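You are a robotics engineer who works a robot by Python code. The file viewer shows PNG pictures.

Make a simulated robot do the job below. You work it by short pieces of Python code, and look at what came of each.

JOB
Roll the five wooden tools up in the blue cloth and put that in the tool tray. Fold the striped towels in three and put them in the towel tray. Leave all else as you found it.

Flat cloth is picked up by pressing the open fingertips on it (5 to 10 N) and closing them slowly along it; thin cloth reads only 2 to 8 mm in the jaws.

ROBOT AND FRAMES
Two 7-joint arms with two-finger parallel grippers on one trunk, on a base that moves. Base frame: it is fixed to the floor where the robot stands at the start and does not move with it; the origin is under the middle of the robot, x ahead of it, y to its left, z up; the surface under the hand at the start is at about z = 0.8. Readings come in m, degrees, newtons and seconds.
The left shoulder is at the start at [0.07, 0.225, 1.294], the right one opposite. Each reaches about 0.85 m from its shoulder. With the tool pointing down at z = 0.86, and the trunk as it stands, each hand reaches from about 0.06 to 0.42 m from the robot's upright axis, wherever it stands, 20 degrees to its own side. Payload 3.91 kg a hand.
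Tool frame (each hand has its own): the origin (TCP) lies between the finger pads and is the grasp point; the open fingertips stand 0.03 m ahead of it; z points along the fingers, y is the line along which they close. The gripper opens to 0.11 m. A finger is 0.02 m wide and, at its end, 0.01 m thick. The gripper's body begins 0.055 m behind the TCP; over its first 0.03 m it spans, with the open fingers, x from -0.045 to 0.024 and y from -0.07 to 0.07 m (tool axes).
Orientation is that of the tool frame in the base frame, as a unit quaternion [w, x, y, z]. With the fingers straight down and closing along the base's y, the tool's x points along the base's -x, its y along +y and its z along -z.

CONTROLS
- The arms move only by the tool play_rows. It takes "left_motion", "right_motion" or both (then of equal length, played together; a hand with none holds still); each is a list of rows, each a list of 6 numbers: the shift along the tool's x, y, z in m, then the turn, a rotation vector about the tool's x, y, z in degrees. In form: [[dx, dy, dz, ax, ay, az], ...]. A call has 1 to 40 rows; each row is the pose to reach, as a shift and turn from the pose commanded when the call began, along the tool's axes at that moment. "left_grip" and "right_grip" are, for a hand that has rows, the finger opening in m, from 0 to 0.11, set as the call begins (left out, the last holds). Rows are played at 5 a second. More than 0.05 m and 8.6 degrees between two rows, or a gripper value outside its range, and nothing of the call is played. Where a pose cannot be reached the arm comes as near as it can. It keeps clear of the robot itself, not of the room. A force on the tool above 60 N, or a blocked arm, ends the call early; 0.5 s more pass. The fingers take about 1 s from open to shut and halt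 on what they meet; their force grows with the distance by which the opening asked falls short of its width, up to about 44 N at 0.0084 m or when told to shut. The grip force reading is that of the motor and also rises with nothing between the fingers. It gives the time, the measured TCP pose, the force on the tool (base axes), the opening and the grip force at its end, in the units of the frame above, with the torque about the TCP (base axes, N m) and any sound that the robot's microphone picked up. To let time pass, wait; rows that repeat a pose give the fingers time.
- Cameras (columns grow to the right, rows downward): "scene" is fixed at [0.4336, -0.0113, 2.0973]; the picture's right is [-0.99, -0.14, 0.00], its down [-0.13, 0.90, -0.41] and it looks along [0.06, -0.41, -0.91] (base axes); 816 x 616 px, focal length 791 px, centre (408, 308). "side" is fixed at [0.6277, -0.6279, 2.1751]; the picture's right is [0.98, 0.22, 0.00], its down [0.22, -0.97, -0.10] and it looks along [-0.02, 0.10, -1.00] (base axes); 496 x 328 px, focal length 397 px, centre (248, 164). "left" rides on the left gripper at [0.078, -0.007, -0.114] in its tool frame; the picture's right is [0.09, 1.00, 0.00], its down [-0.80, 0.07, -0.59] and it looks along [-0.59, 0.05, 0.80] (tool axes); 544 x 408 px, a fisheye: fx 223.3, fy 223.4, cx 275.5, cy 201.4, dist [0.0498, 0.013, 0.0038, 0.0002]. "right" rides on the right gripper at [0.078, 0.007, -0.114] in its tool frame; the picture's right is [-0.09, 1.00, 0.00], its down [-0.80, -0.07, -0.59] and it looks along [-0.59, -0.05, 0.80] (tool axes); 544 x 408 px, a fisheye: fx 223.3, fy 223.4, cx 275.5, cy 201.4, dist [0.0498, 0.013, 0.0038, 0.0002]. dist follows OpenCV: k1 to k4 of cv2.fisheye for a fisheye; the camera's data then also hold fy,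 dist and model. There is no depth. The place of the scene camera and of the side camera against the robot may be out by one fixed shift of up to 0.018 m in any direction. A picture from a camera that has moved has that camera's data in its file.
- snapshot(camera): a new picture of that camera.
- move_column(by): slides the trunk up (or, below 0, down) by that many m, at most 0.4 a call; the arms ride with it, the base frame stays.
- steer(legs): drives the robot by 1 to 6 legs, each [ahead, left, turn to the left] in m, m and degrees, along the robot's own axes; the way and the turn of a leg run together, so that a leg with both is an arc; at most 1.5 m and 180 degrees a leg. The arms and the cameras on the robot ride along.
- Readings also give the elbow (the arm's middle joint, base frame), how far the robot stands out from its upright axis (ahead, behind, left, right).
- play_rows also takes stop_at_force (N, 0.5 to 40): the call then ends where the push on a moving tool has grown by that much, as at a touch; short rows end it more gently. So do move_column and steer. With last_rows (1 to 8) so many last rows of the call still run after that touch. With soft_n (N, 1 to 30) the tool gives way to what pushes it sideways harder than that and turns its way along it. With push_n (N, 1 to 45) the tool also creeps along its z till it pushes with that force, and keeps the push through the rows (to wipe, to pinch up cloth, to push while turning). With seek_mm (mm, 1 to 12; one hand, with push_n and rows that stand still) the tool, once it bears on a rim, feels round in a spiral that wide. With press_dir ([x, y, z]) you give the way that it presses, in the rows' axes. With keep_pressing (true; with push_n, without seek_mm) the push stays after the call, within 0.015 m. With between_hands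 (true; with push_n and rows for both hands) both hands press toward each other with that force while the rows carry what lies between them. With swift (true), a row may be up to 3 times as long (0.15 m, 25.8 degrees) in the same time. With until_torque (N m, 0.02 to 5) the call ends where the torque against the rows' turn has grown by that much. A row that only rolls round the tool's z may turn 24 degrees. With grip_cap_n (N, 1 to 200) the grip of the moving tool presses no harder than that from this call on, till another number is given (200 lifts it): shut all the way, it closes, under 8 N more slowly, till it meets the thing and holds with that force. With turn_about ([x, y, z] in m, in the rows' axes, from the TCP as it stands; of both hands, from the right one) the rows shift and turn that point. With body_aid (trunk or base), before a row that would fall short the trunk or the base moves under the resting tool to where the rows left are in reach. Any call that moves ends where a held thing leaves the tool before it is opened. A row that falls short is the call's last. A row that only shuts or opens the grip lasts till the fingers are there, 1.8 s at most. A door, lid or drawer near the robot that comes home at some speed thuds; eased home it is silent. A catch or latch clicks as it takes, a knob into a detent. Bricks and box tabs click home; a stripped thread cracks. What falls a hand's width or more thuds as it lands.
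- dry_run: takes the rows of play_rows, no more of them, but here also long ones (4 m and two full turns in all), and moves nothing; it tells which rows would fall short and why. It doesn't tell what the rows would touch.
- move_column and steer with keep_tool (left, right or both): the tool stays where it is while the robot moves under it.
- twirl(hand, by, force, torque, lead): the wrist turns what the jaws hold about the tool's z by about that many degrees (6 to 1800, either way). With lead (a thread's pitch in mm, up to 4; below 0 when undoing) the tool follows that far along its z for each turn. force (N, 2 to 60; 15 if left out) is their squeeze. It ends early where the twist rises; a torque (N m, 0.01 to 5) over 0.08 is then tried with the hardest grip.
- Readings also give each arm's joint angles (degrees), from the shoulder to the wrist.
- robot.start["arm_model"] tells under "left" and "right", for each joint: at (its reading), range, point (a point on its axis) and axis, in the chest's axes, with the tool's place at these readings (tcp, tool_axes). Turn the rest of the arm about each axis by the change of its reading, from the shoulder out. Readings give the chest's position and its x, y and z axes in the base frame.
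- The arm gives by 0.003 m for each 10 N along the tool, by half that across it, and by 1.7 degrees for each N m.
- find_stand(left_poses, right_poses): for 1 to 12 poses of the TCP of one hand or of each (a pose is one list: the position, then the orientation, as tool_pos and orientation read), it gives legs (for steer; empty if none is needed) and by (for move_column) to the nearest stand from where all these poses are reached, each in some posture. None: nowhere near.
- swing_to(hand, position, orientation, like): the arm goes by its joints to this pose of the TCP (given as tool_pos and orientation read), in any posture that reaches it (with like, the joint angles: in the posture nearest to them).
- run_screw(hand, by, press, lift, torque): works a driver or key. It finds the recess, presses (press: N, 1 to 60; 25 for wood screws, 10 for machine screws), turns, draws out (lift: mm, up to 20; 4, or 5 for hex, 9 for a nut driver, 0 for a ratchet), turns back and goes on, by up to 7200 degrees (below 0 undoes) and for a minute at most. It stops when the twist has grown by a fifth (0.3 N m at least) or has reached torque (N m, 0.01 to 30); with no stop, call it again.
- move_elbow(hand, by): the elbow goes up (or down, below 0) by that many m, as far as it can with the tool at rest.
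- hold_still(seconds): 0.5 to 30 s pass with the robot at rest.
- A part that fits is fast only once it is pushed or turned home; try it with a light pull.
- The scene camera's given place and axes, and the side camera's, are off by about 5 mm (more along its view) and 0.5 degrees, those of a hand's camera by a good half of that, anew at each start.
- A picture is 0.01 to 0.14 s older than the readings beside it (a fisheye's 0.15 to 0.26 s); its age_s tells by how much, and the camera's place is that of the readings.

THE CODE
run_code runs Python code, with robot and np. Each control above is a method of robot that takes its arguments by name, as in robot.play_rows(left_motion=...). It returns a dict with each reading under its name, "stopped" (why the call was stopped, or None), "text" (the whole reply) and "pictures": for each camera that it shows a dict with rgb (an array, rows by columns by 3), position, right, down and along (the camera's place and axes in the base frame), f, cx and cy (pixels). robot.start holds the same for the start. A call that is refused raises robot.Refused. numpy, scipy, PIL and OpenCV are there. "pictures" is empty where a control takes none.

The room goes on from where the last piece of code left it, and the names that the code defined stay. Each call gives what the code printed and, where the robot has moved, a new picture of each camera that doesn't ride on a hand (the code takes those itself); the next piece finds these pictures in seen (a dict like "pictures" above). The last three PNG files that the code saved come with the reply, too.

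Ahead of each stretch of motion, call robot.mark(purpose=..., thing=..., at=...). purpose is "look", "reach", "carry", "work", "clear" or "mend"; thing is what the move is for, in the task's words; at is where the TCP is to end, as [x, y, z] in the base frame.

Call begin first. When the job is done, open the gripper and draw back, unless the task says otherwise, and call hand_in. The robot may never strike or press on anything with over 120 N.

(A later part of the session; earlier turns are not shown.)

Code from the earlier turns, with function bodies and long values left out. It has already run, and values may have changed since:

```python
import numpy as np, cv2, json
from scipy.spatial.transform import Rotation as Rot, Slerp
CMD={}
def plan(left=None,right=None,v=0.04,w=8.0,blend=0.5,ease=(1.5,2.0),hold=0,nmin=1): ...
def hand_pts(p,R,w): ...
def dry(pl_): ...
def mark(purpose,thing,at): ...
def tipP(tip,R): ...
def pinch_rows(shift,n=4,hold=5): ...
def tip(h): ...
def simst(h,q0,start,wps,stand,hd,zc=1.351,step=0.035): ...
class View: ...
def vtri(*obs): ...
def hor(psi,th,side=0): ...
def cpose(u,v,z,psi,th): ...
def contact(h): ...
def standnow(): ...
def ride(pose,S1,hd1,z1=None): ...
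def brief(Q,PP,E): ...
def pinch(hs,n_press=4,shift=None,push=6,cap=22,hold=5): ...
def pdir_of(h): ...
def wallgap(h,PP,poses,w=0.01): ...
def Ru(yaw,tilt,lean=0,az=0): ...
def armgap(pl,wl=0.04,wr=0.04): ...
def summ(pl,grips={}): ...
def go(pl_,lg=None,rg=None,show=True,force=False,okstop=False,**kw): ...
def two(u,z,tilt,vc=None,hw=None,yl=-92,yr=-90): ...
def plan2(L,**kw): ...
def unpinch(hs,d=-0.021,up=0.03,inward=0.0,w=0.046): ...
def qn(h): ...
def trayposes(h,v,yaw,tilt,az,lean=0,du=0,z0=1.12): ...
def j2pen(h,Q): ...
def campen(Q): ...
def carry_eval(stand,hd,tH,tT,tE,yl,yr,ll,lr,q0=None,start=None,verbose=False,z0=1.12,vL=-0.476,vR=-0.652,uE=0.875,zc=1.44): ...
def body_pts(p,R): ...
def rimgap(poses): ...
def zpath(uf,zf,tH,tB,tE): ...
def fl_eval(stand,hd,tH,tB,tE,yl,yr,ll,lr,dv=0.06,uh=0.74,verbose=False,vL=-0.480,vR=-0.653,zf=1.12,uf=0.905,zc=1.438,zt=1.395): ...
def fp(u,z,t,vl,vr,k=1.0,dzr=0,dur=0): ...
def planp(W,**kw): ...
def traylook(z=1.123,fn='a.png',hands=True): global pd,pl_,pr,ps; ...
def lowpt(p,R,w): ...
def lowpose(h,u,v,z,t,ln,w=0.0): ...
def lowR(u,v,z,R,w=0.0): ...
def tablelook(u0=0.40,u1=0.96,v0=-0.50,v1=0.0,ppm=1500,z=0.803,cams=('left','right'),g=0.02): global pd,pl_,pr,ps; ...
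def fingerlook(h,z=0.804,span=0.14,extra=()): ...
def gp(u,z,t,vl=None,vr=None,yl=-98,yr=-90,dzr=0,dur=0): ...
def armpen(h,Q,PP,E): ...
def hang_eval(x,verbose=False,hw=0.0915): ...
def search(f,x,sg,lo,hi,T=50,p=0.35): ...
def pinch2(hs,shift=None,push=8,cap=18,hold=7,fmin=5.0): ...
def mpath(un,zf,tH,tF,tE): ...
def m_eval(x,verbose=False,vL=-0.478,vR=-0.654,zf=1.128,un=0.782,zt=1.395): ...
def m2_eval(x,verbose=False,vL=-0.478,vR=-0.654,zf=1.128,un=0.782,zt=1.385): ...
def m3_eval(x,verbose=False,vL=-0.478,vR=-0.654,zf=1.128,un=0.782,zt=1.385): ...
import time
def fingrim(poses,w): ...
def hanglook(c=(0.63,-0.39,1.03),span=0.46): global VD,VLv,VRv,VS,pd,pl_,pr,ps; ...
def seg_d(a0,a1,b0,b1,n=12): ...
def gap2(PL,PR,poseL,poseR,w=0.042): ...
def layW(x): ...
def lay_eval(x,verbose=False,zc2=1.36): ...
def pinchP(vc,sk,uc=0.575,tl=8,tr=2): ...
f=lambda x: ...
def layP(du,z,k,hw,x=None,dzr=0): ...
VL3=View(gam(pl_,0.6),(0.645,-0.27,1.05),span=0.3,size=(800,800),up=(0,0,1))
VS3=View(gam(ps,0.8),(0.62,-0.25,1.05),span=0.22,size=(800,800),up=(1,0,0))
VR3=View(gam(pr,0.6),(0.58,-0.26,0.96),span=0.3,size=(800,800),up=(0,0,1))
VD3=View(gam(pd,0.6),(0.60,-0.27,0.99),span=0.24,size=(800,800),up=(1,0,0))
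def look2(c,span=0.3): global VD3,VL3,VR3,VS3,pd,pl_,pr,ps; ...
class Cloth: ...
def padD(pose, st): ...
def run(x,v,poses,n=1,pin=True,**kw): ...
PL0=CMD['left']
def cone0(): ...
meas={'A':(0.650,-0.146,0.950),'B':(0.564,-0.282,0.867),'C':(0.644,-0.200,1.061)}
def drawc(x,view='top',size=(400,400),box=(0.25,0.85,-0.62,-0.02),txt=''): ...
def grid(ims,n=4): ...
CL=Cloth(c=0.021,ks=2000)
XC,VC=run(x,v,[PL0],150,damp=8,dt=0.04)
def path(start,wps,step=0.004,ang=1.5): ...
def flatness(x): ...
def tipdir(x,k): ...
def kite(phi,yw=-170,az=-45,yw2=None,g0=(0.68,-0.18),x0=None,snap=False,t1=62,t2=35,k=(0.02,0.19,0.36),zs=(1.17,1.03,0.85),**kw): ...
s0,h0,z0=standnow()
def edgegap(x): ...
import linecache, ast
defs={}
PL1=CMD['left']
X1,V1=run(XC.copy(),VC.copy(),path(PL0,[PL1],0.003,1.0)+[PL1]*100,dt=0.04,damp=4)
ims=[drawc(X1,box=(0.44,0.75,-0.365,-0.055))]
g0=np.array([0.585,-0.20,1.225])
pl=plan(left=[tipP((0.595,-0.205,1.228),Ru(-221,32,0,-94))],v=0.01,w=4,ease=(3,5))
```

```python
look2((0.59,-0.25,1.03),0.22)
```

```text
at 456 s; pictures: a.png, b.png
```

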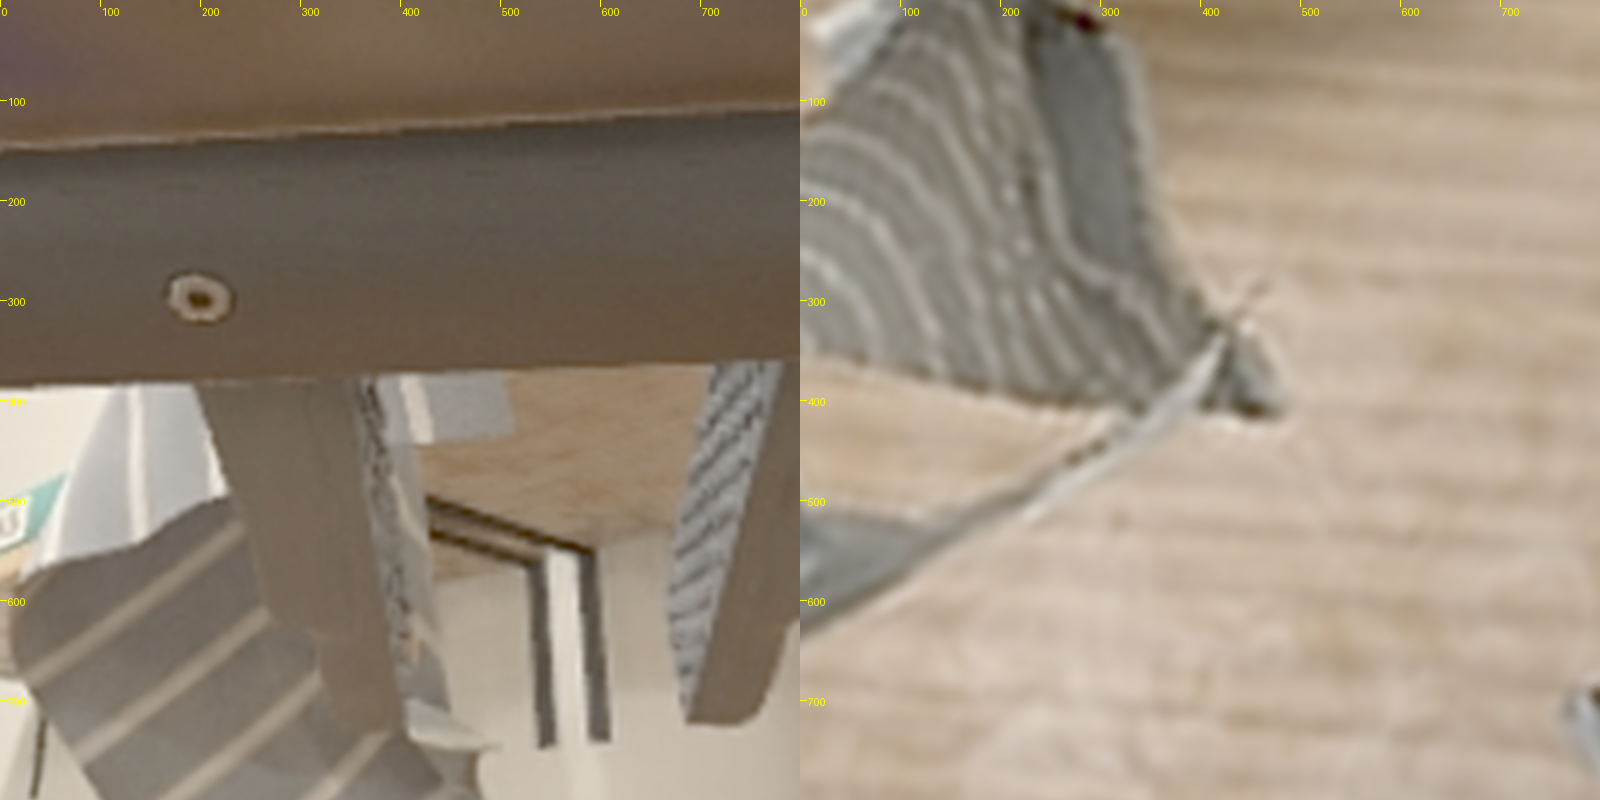

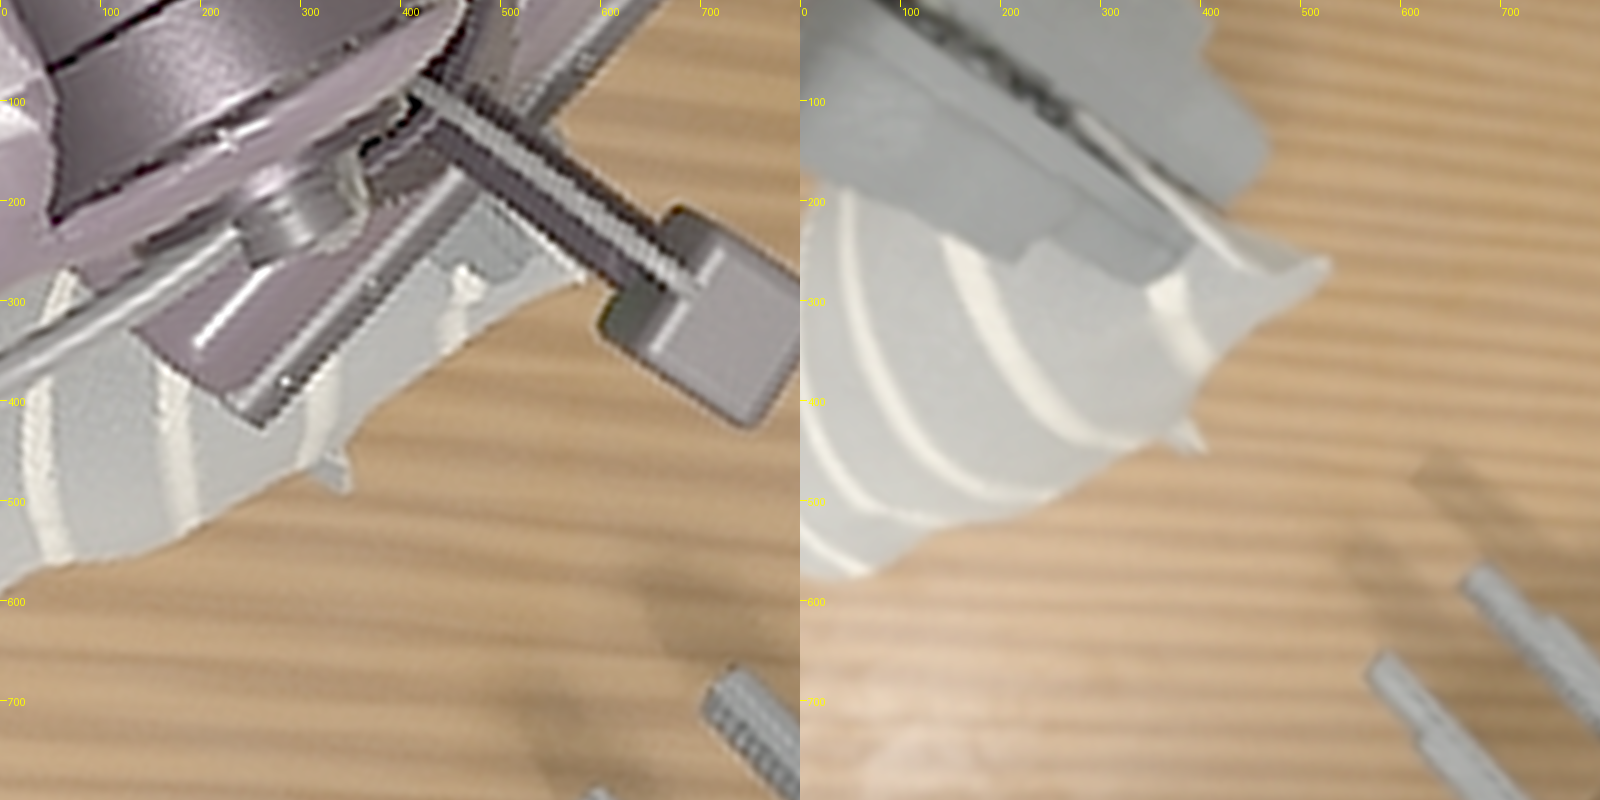

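```python
print('C',vtri((VR3,512,433),(VL3,532,265)),vtri((VR3,512,433),(VS3,585,282)),vtri((VR3,512,433),(VD3,468,287)))
print('#11',vtri((VR3,422,443),(VL3,403,368)),vtri((VR3,422,443),(VS3,450,350)))
print('#9',vtri((VR3,218,497),(VS3,188,527)),'#8',vtri((VR3,137,543),(VS3,58,563)))
print('A',vtri((VR3,497,748),(VL3,405,452)),vtri((VR3,497,748),(VS3,352,492)))
s0,h0,z0=standnow()
for az,yw in((75,0),(85,0),(95,0),(70,20),(75,30),(60,35)):
  for t in (55,70,85):
    R_=Ru(yw,t,0,az); G_=np.array([0.592,-0.242,1.045]); fd=np.array([-0.45,0.89,0])
    W=[tipP((0.59,-0.33,1.02),Ru(yw/2,(t+72)/2,0,(az+40)/2+10)),tipP(G_-fd*0.05,R_),tipP(G_,R_)]
    a=simst('right',qn('right'),CMD['right'],W,s0,h0,z0,step=0.025); print('R',az,yw,t,'y',R_[:,1].round(2),brief(*a),'wall %.3f'%wallgap('right',a[1],W))
```

```text
C (array([ 0.6231, -0.2772,  1.0277]), np.float64(0.0127)) (array([ 0.6136, -0.2842,  1.0232]), np.float64(0.0124)) (array([ 0.6159, -0.2655,  1.0236]), np.float64(0.0019))
#11 (array([ 0.5993, -0.2515,  1.0199]), np.float64(0.0017)) (array([ 0.5991, -0.2586,  1.0204]), np.float64(0.0071))
#9 (array([ 0.5625, -0.2081,  1.0056]), np.float64(0.0008)) #8 (array([ 0.5547, -0.1812,  0.9964]), np.float64(0.0006))
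A (array([ 0.5866, -0.2756,  0.9351]), np.float64(0.0059)) (array([ 0.5867, -0.2752,  0.9342]), np.float64(0.0064))
R 75 0 55 y [-0.97  0.26  0.  ] [  7.  10. -11.  96. -73. -28.  17.] J2>2 J6>-28 |J5|<77 J4>92 ev -0.57 sh 0.098 wall 0.104
R 75 0 70 y [-0.97  0.26  0.  ] [  3.   9.  -7.  90. -70. -11.   6.] J2>2 J6>-11 |J5|<73 J4>86 ev -0.57 sh 0.107 wall 0.101
R 75 0 85 y [-0.97  0.26  0.  ] [  3.   8.  -5.  79. -71.   6.  -5.] J2>2 J6>1 |J5|<74 J4>75 ev -0.57 sh 0.115 wall 0.094
R 85 0 55 y [-1.    0.09  0.  ] [ 15.  12. -14.  88. -80. -22.  15.] J2>3 J6>-22 |J5|<83 J4>83 ev -0.58 sh 0.077 wall 0.093
R 85 0 70 y [-1.    0.09  0.  ] [ 12.  12. -11.  80. -78.  -6.   4.] J2>3 J6>-6 |J5|<81 J4>75 ev -0.58 sh 0.080 wall 0.093
R 85 0 85 y [-1.    0.09  0.  ] [ 14.  11. -10.  67. -79.  10.  -8.] J2>3 J6>1 |J5|<82 J4>62 ev -0.58 sh 0.087 wall 0.086
R 95 0 55 y [-1.   -0.09  0.  ] [ 26.  17. -25.  79. -82. -11.  13.] J2>3 J6>-11 |J5|<84 J4>75 ev -0.60 sh 0.052 wall 0.077
R 95 0 70 y [-1.   -0.09  0.  ] [ 24.  18. -24.  70. -80.   5.   2.] J2>4 J6>-3 |J5|<84 J4>62 ev -0.59 sh 0.035 wall 0.081
R 95 0 85 y [-1.   -0.09  0.  ] [ 29.  18. -31.  56. -79.  27.  -9.] J2>4 J6>1 |J5|<84 J4>45 ev -0.59 sh 0.027 wall 0.078
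R 70 20 55 y [-0.95  0.14 -0.28] [  4.  12. -13. 100. -66. -29.  -1.] J2>2 J6>-29 |J5|<71 J4>97 ev -0.58 sh 0.110 wall 0.099
R 70 20 70 y [-0.92  0.21 -0.32] [ -1.  11.  -9.  95. -63. -12. -13.] J2>2 J6>-12 |J5|<67 J4>92 ev -0.57 sh 0.121 wall 0.102
R 70 20 85 y [-0.89  0.29 -0.34] [ -2.   9.  -7.  84. -64.   7. -23.] J2>2 J6>1 |J5|<67 J4>81 ev -0.57 sh 0.129 wall 0.098
R 75 30 55 y [-0.91 -0.05 -0.41] [  8.  15. -16.  97. -69. -25. -10.] J2>3 J6>-25 |J5|<73 J4>93 ev -0.59 sh 0.103 wall 0.087
R 75 30 70 y [-0.88  0.06 -0.47] [  3.  14. -11.  91. -66.  -8. -22.] J2>3 J6>-8 |J5|<69 J4>87 ev -0.58 sh 0.106 wall 0.090
R 75 30 85 y [-0.85  0.18 -0.5 ] [  3.  12. -10.  80. -66.  10. -32.] J2>3 J6>2 |J5|<69 J4>76 ev -0.58 sh 0.113 wall 0.094
R 60 35 55 y [-0.87  0.12 -0.47] [ -4.  11. -15. 107. -54. -34. -17.] J2>2 J6>-34 |J5|<61 J4>98 ev -0.57 sh 0.133 wall 0.105
R 60 35 70 y [-0.81  0.24 -0.54] [-10.   9. -10. 102. -51. -15. -29.] J2>2 J6>-15 |J5|<59 J4>97 ev -0.57 sh 0.146 wall 0.110
R 60 35 85 y [-0.73  0.37 -0.57] [-10.   7.  -7.  92. -52.   5. -38.] J2>2 J6>2 |J5|<60 J4>90 ev -0.56 sh 0.153 wall 0.109
at 456 s; pictures: none, as the robot has not moved
```

```python
Rc_=Ru(12,58,0,88)
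pl=plan(right=[tipP((0.585,-0.345,1.0),Ru(6,66,0,66)),tipP((0.632,-0.312,1.045),Rc_)],v=0.03,w=7)
summ(dict(pl,left=[CMD['left']]*len(pl['right'])),{'left':0.002,'right':0.048})
```

```text
check right 10 rows {'shelf': 0.018, 'wall': 0.073, 'back': 0.255, 'body_z': 0.09, 'tip_z': 0.132, 'err': 0.0} q_end [ 26.  20. -15.  73. -84.  -8.  -4.]
 check left 10 rows {'shelf': 0.132, 'wall': 0.512, 'back': 0.277, 'body_z': 0.457, 'tip_z': 0.42, 'err': 0.0} q_end [  91.   49.  -82.  106.  -71.   21. -162.]
     right minJ2 0 (J1 -29) minJ6 -10 |J5| 84 |J3| 15 J4 73-96 J7 -15..-2 elbv -0.597 
     left minJ2 49 (J1 91) minJ6 21 |J5| 71 |J3| 82 J4 106-106 J7 -162..-162 elbv 0.165 
     gap (np.float64(0.184), 9)
at 456 s; pictures: none, as the robot has not moved
```

```python
Rc_=Ru(20,55,0,80)
pl=plan(right=[tipP((0.582,-0.345,1.0),Ru(10,64,0,62)),tipP((0.627,-0.310,1.045),Rc_)],v=0.03,w=7)
summ(dict(pl,left=[CMD['left']]*len(pl['right'])),{'left':0.002,'right':0.048})
mark('reach','grey striped towel: the second corner of its short edge',tipP((0.598,-0.252,1.043),Rc_)[0])
r=go(pl,rg=0.048)
look2((0.605,-0.265,1.035),0.16)
```

```text
check right 10 rows {'shelf': 0.032, 'wall': 0.076, 'back': 0.27, 'body_z': 0.091, 'tip_z': 0.132, 'err': 0.0} q_end [ 18.  19. -11.  84. -80. -16.  -5.]
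 check left 10 rows {'shelf': 0.132, 'wall': 0.512, 'back': 0.277, 'body_z': 0.457, 'tip_z': 0.42, 'err': 0.0} q_end [  91.   49.  -82.  106.  -71.   21. -162.]
     right minJ2 -0 (J1 -29) minJ6 -16 |J5| 80 |J3| 11 J4 84-98 J7 -16..-4 elbv -0.594 
     left minJ2 49 (J1 91) minJ6 21 |J5| 71 |J3| 82 J4 106-106 J7 -162..-162 elbv 0.165 
     gap (np.float64(0.172), 9)
l p [ 0.5954 -0.1885  1.2547] z [-0.04 -0.53 -0.85] y [-0.72  0.6  -0.35] F [0.7 0.7 1.8] w 0.0019 gf 21.9 q [  93   50  -84  108  -70   22 -161] elb [0.41 0.17 1.45]
r p [ 0.6218 -0.3349  1.0631] z [ 0.13  0.81 -0.57] y [-0.96 -0.04 -0.28] F [0.8 0.  0.4] w 0.0483 gf 0.0 q [ 19  26 -19  88 -74 -10   0] elb [ 0.31 -0.63  1.18]
t 458.4 chest [ 0.137 -0.276  1.435]
   right joints allow a turn about the tool's z of : [170.0, -190.0]
   stops so far : 1
at 459 s; pictures: scene, side, a.png, b.png
```

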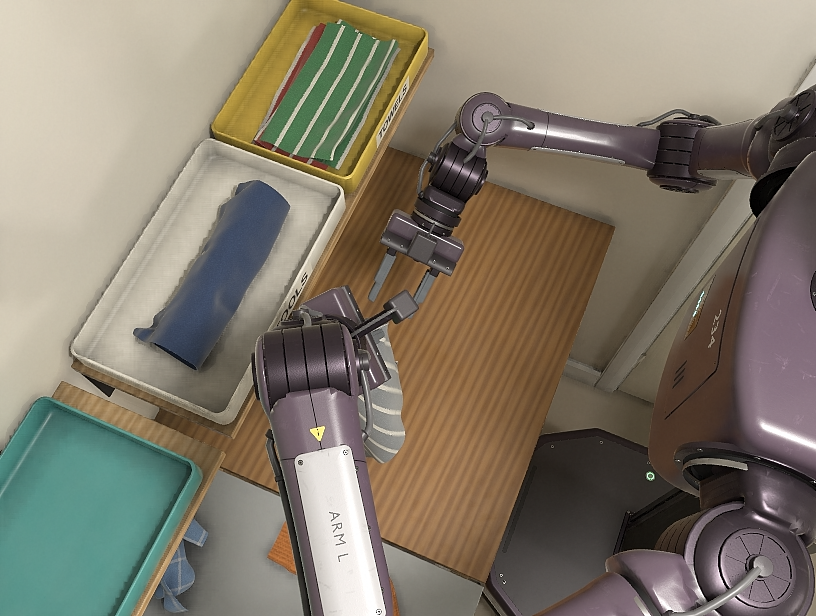

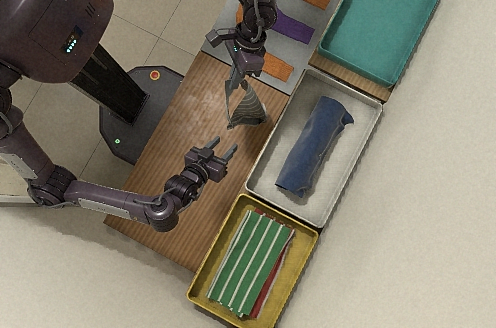

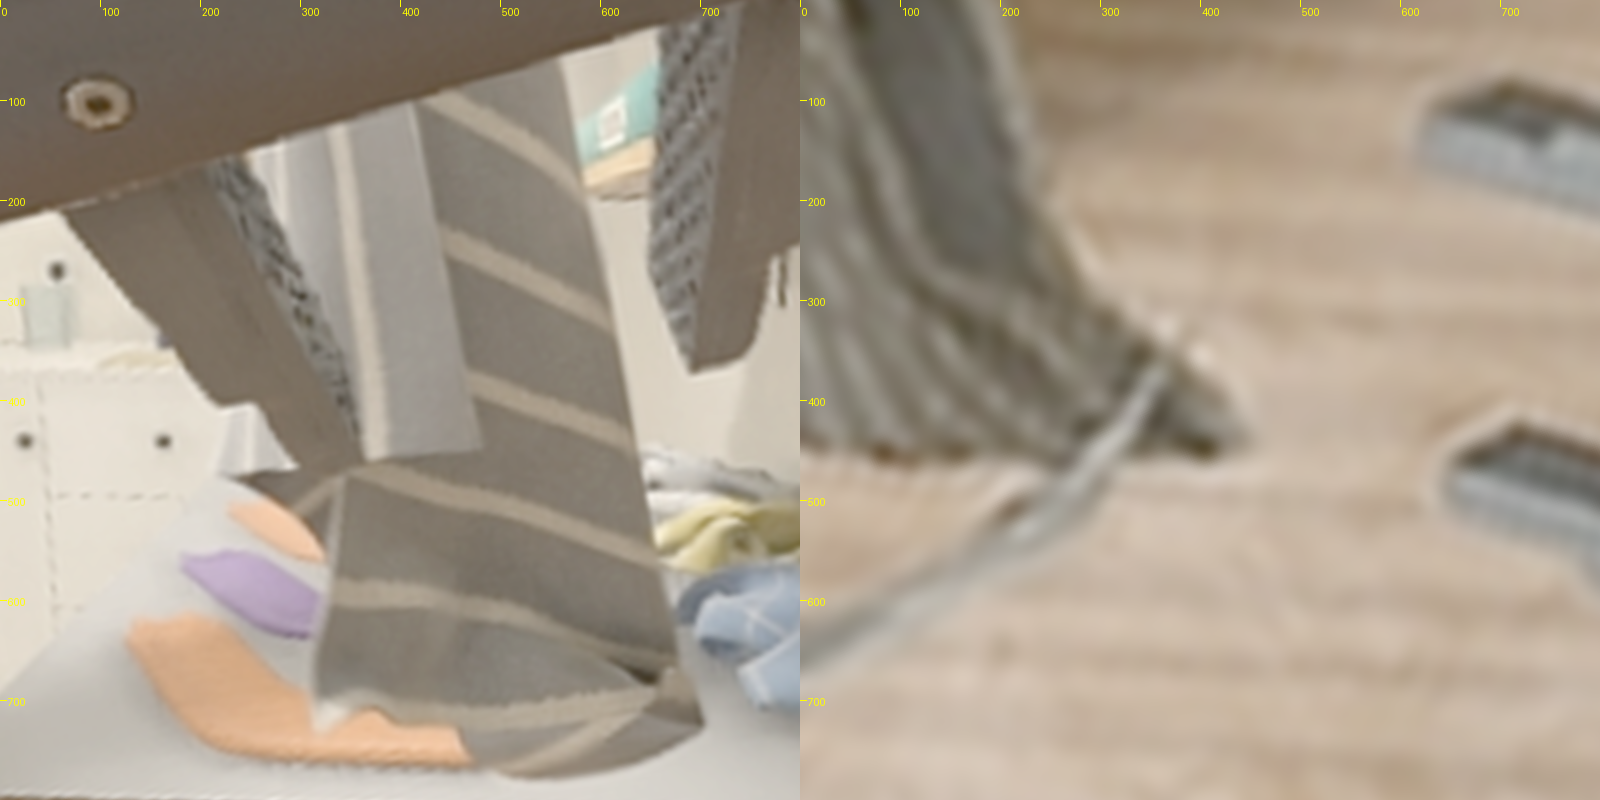

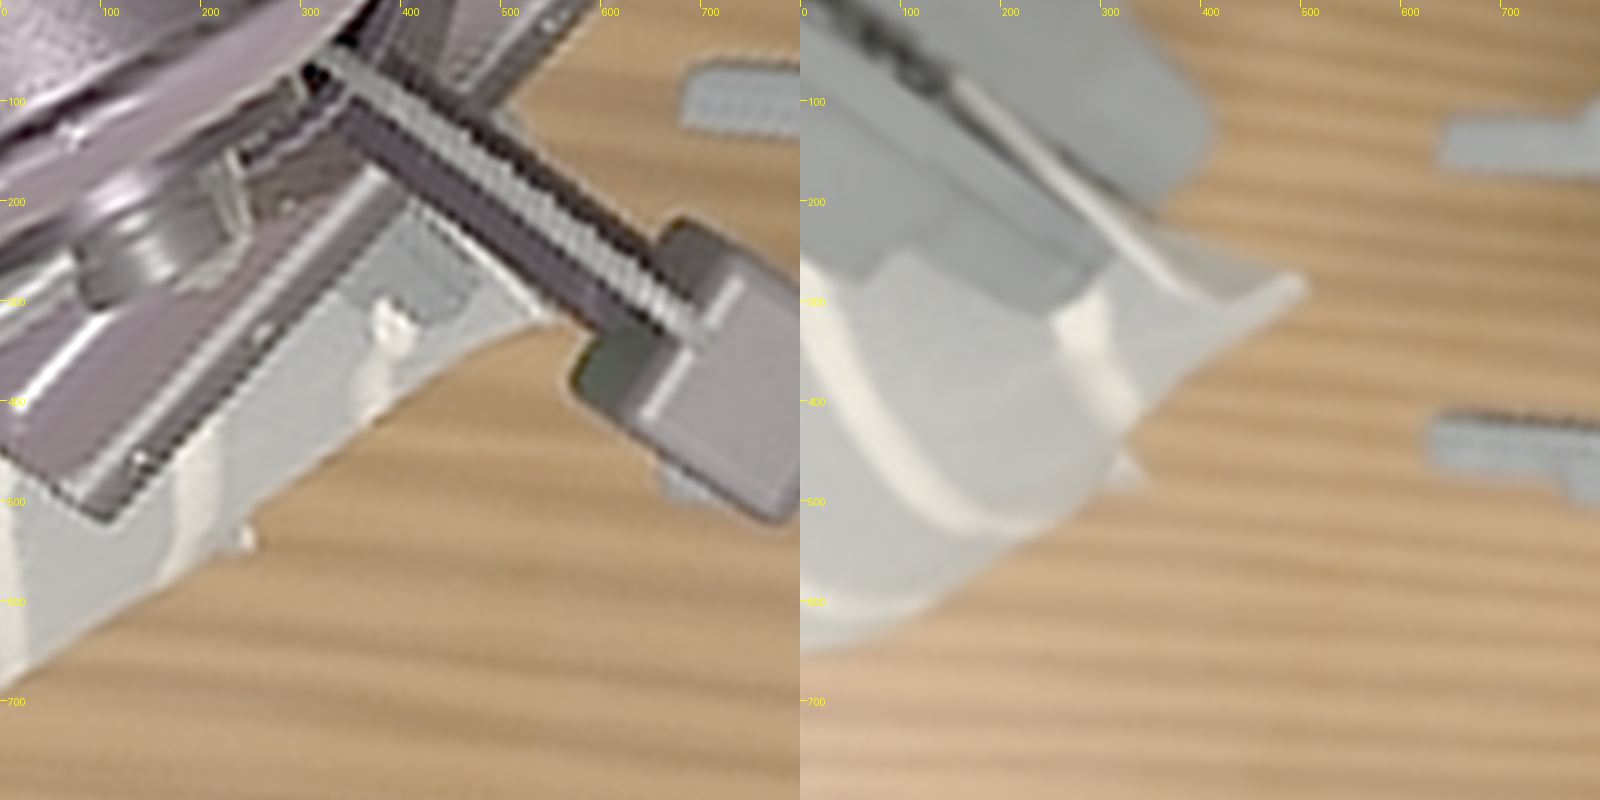

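```python
print('C',vtri((VR3,483,447),(VL3,507,288)),vtri((VR3,483,447),(VS3,555,318)))
print('#11',vtri((VR3,375,457),(VL3,330,425)),vtri((VR3,375,457),(VS3,372,420)))
def onplane(V,xy,V2,l0,l1):
    c,d=V.ray(*xy); c2,a=V2.ray(*l0); _,b=V2.ray(*l1); n=np.cross(a,b); return c+d*((c2-c)@n)/(d@n)
for xy in((345,478),(335,592),(318,700)): print('DA',onplane(VR3,xy,VD3,(0,447),(440,452)).round(3))
print('short edge',[onplane(VR3,xy,VD3,(250,520),(385,345)).round(3) for xy in((455,290),(413,110))])
print(hand_pts(*CMD['right'],0.048)[0].round(3))
```

```text
C (array([ 0.6254, -0.2885,  1.0315]), np.float64(0.0044)) (array([ 0.6208, -0.2928,  1.0314]), np.float64(0.0003))
#11 (array([ 0.6002, -0.2538,  1.021 ]), np.float64(0.0013)) (array([ 0.6017, -0.2644,  1.0234]), np.float64(0.0018))
DA [ 0.595 -0.272  1.021]
DA [ 0.59  -0.254  0.991]
DA [ 0.587 -0.26   0.968]
short edge [array([ 0.616, -0.265,  1.057]), array([ 0.607, -0.261,  1.092])]
[[ 0.648 -0.303  1.059]
 [ 0.657 -0.303  1.062]
 [ 0.602 -0.305  1.046]
 [ 0.592 -0.305  1.043]
 [ 0.652 -0.315  1.044]
 [ 0.662 -0.315  1.047]
 [ 0.606 -0.317  1.031]
 [ 0.597 -0.317  1.028]]
at 459 s; pictures: none, as the robot has not moved
```

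```python
pl=plan(right=[tipP((0.608,-0.260,1.044),Rc_)],v=0.02)
summ(dict(pl,left=[CMD['left']]*len(pl['right'])),{'left':0.002,'right':0.048})
r=go(pl)
look2((0.605,-0.265,1.035),0.14)
```

```text
check right 5 rows {'shelf': 0.035, 'wall': 0.049, 'back': 0.273, 'body_z': 0.235, 'tip_z': 0.227, 'err': 0.0} q_end [ 17.  22. -23.  91. -70. -15.   1.]
 check left 5 rows {'shelf': 0.132, 'wall': 0.512, 'back': 0.277, 'body_z': 0.457, 'tip_z': 0.42, 'err': 0.0} q_end [  93.   49.  -84.  107.  -70.   22. -162.]
     right minJ2 22 (J1 17) minJ6 -15 |J5| 73 |J3| 23 J4 87-91 J7 -1..1 elbv -0.621 
     left minJ2 49 (J1 93) minJ6 22 |J5| 70 |J3| 84 J4 107-107 J7 -162..-162 elbv 0.166 
     gap (np.float64(0.13), 4)
l p [ 0.5956 -0.1883  1.2543] z [-0.04 -0.53 -0.85] y [-0.72  0.6  -0.35] F [0.7 0.8 1.8] w 0.0019 gf 22.9 q [  93   50  -84  108  -70   22 -161] elb [0.41 0.17 1.45]
r p [ 0.6033 -0.284   1.0617] z [ 0.14  0.81 -0.57] y [-0.96 -0.03 -0.27] F [ 1.2 -0.3  0.4] w 0.0483 gf 0.0 q [ 17  22 -23  92 -70 -15   2] elb [ 0.3  -0.61  1.17]
t 461.0 chest [ 0.136 -0.276  1.435]
   right joints allow a turn about the tool's z of : [180.0, -190.0]
   stops so far : 1
at 461 s; pictures: scene, side, a.png, b.png
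```

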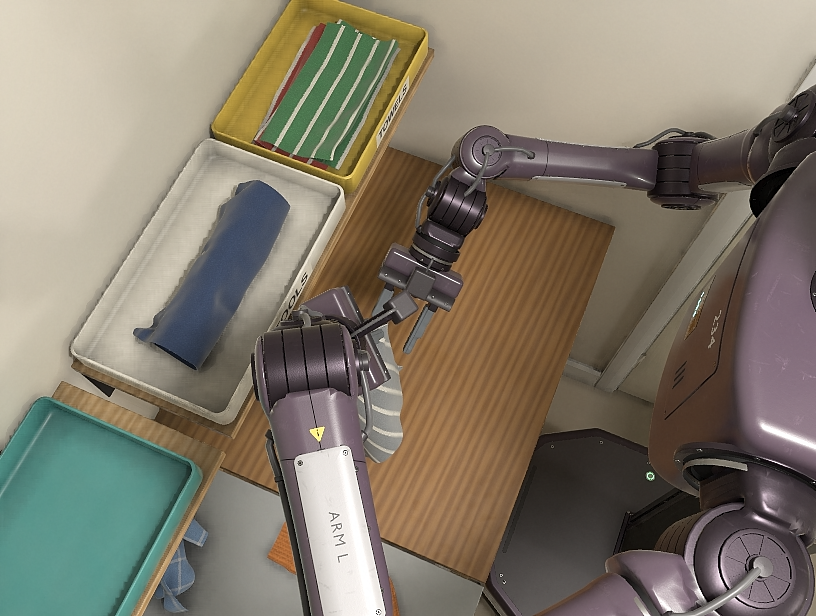

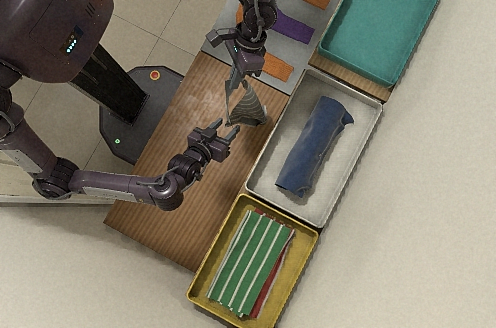

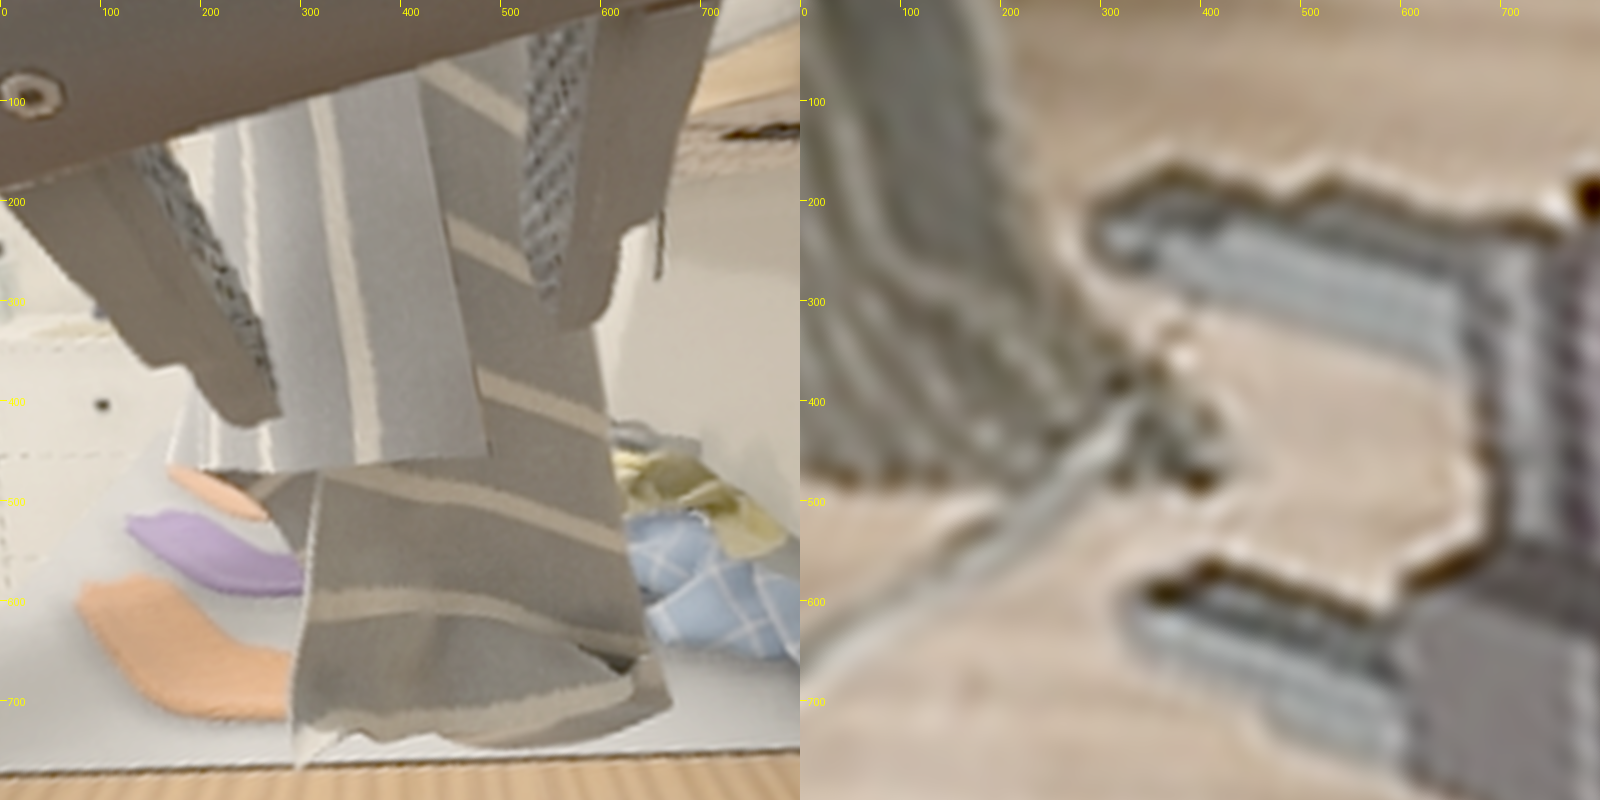

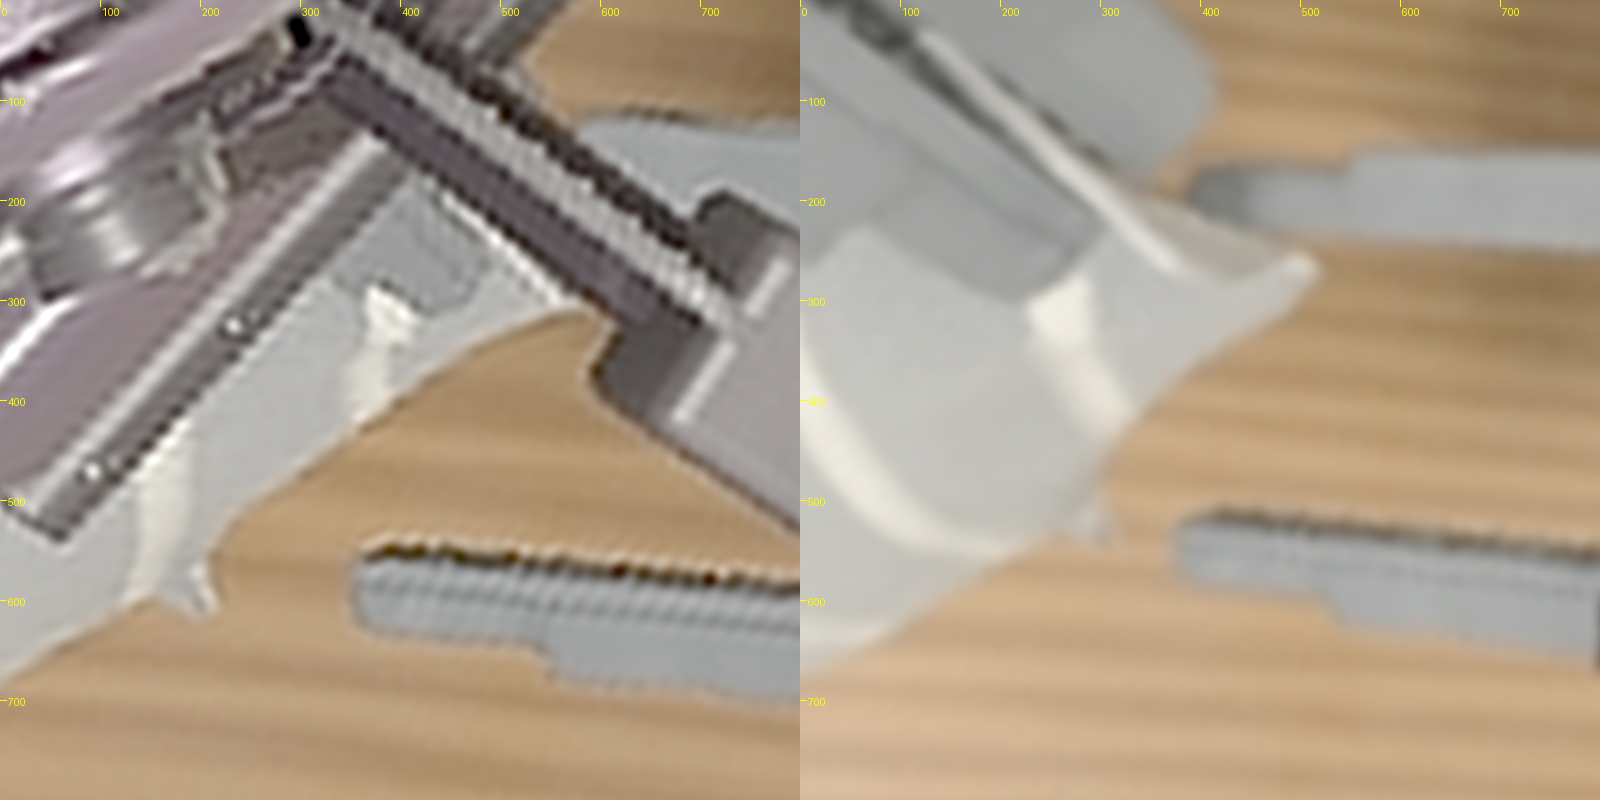

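```python
mark('work','grey striped towel: grip the second corner',CMD['right'][0]+[0.002,0.005,0])
r=go(pinch_rows({'right':(0.002,0.005,0.0)},n=2,hold=5),rg=0,grip_cap_n=22)
look2((0.605,-0.255,1.035),0.14)
```

```text
l p [ 0.5956 -0.1883  1.2543] z [-0.04 -0.53 -0.85] y [-0.72  0.6  -0.35] F [0.8 0.8 1.9] w 0.0019 gf 22.3 q [  93   50  -84  108  -70   22 -161] elb [0.41 0.17 1.45]
r p [ 0.6052 -0.2794  1.0622] z [ 0.14  0.81 -0.57] y [-0.96 -0.03 -0.28] F [ 1.3 -0.7 -0.5] w 0.0133 gf 0.0 q [ 18  22 -24  91 -69 -15   2] elb [ 0.3  -0.6   1.17]
t 462.8 chest [ 0.136 -0.276  1.435]
   left_mean force : [0.93, 0.58, 1.77]
   right_mean force : [0.53, -1.21, -0.59]
   right joints allow a turn about the tool's z of : [180.0, -200.0]
   stops so far : 1
at 464 s; pictures: scene, side, a.png, b.png
```

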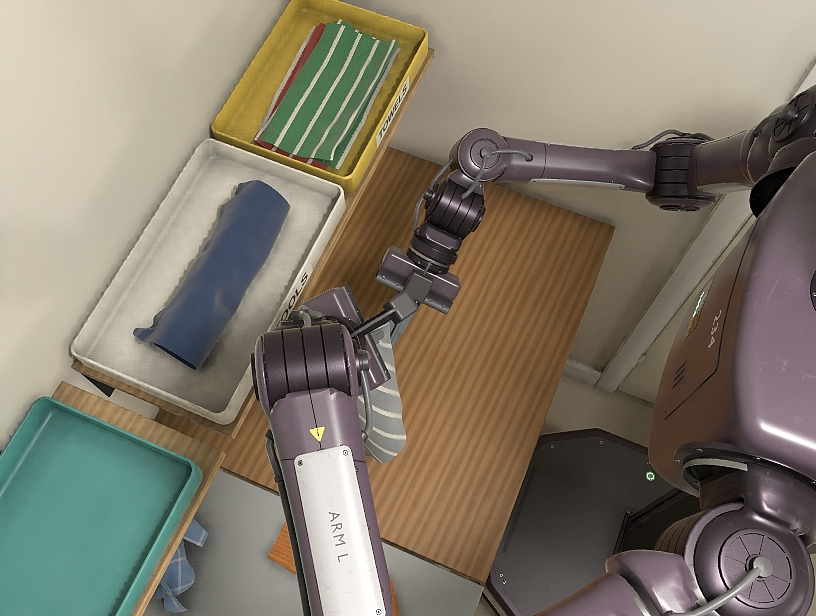

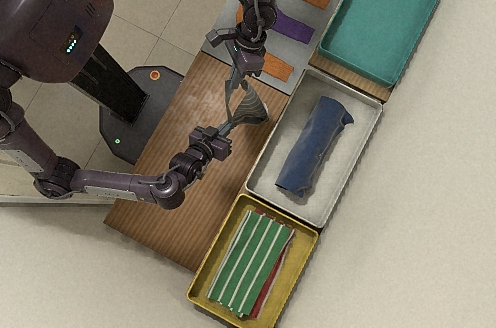

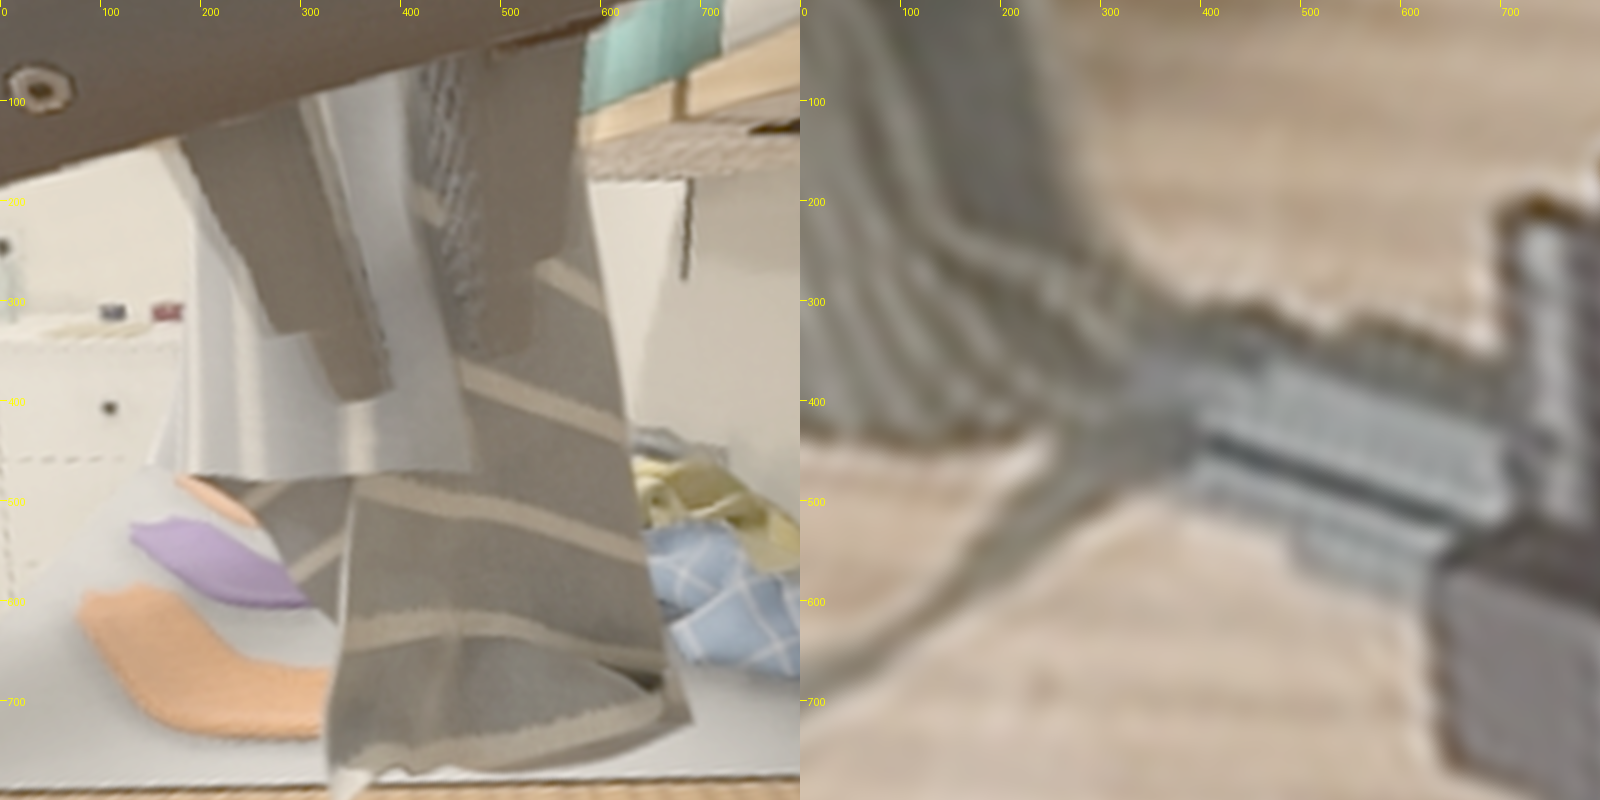

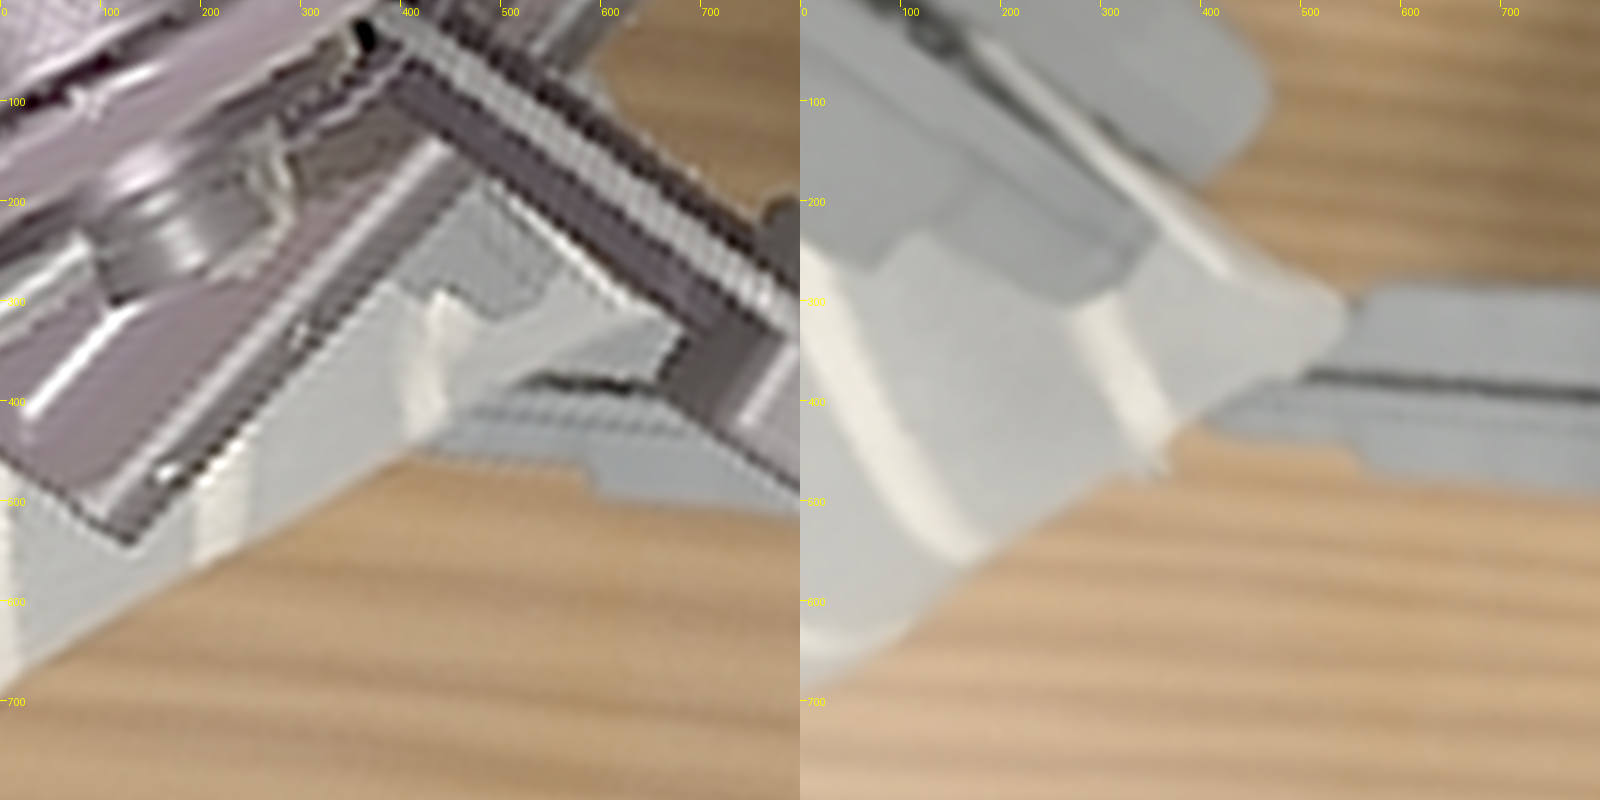

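```python
s0,h0,z0=standnow()
def hp(x,du,z,k,hw=0.094):
    vc=x[0]; out=[]
    for sg_,o in((1,1),(-1,7)):
        y=x[o]+(x[o+3]-x[o])*k; t=x[o+1]+(x[o+4]-x[o+1])*k; az=x[o+2]+(x[o+5]-x[o+2])*k
        out.append(tipP((du,vc+sg_*hw,z),Ru(y,t,0,az)))
    return tuple(out)
c23,s23=np.cos(np.radians(23)),np.sin(np.radians(23))
def misal(PL_,PR_,sdir):
    sdir=np.array(sdir)/np.linalg.norm(sdir); tv=np.array([0,-1.,0]); F=np.c_[sdir,tv,np.cross(sdir,tv)]
    RL_,RR_=PL_[1],PR_[1]; a=np.c_[-RL_[:,0],RL_[:,2]]; es=c23*RR_[:,2]-s23*RR_[:,0]; et=-c23*RR_[:,0]-s23*RR_[:,2]; b=np.c_[es,-et]
    ang=lambda m:np.degrees(np.linalg.norm(Rot.from_matrix(np.c_[m,np.cross(m[:,0],m[:,1])]@F.T).as_rotvec()))
    return ang(a),ang(b)
def dc_eval(x,verbose=False):
    W=[hp(x,0.64,1.155,0),hp(x,0.68,1.14,0.05),hp(x,0.54,0.99,0.5),hp(x,0.42,0.86,1)]; pen=0; E_={}
    for i,h in enumerate(('left','right')):
        w=[p[i] for p in W]; a=simst(h,qn(h),CMD[h],w,s0,h0,z0,step=0.045); pen+=armpen(h,*a)+300*max(0,-0.615-a[1][1:,3,1].min())
        vv=x[0]+(0.088 if i==0 else -0.088); up=(w[-1][0]+[0.02,0,0.06],w[-1][1])
        b=simst(h,a[0][-1],w[-1],[up,tipP((0.57,vv,0.93),Ru(-90,0)),tipP((0.57,vv,0.88),Ru(-90,0))],s0,h0,z0,step=0.045); pen+=0.7*armpen(h,*b)+300*max(0,-0.615-b[1][:,3,1].min())
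        pen+=300*max(0,hand_pts(*w[1],0)[1][:,0].max()-0.705)
        if verbose: print(h,'lay',brief(*a),'J4<%.0f'%a[0][:,3].max(),'\n     next',brief(*b))
    m0=misal(*W[0],(0,0,-1)); m1=misal(*W[-1],(0.8,0,-0.6))
    if verbose: print('misalign',np.round(m0),np.round(m1))
    return pen+sum(0.0012*m**2 for m in m0+m1)
x0=[-0.27,-175,50,-60,-150,40,-45,40,35,40,50,30,25]
print(dc_eval(x0,True))
xd=search(dc_eval,x0,[0.015]+[8,5,8]*4,[-0.32,-230,20,-100,-230,10,-100,-20,5,-20,-20,5,-20],[-0.22,-110,75,0,-100,70,0,100,60,90,100,60,90],T=45)
print(dc_eval(xd,True))
```

```text
left lay [  22.   56. -101.  107.   20.  -24. -108.] J2>52 J6>-24 |J5|<66 J4>107 ev 0.18 sh 0.101 J4<118 
     next [ 42.  22. -68.  73. -74. -41.  36.] J2>22 J6>-66 |J5|<84 J4>73 ev 0.05 sh 0.074
right lay [ -9.  45. -65. 110.  18. -43. -16.] J2>25 J6>-51 |J5|<84 J4>99 ev -0.71 sh 0.098 J4<121 
     next [  7. -13. -22.  75.  68. -81.  46.] J2>-13 J6>-98 |J5|<73 J4>75 ev -0.71 sh 0.104
misalign [51. 55.] [117.  46.]
143.50826453184433
414 19.5 [  -0.22  -191.361   75.     -58.684 -179.458   59.486  -89.865   57.052   45.327   16.253   35.628    5.      30.973]
left lay [  36.   57. -104.   83.   -6.   37. -158.] J2>55 J6>21 |J5|<63 J4>83 ev 0.19 sh 0.084 J4<113 
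     next [ 35.  28. -58.  77. -76. -44.  29.] J2>28 J6>-48 |J5|<83 J4>77 ev 0.08 sh 0.078
right lay [ -0.  22. -47. 100. -49. -72.  31.] J2>20 J6>-75 |J5|<66 J4>100 ev -0.61 sh 0.104 J4<122 
     next [  6.  -3. -27.  80.  -1. -87. 117.] J2>-3 J6>-95 |J5|<68 J4>80 ev -0.55 sh 0.104
misalign [35. 61.] [61. 56.]
19.50372471451626
at 464 s; pictures: none, as the robot has not moved
```

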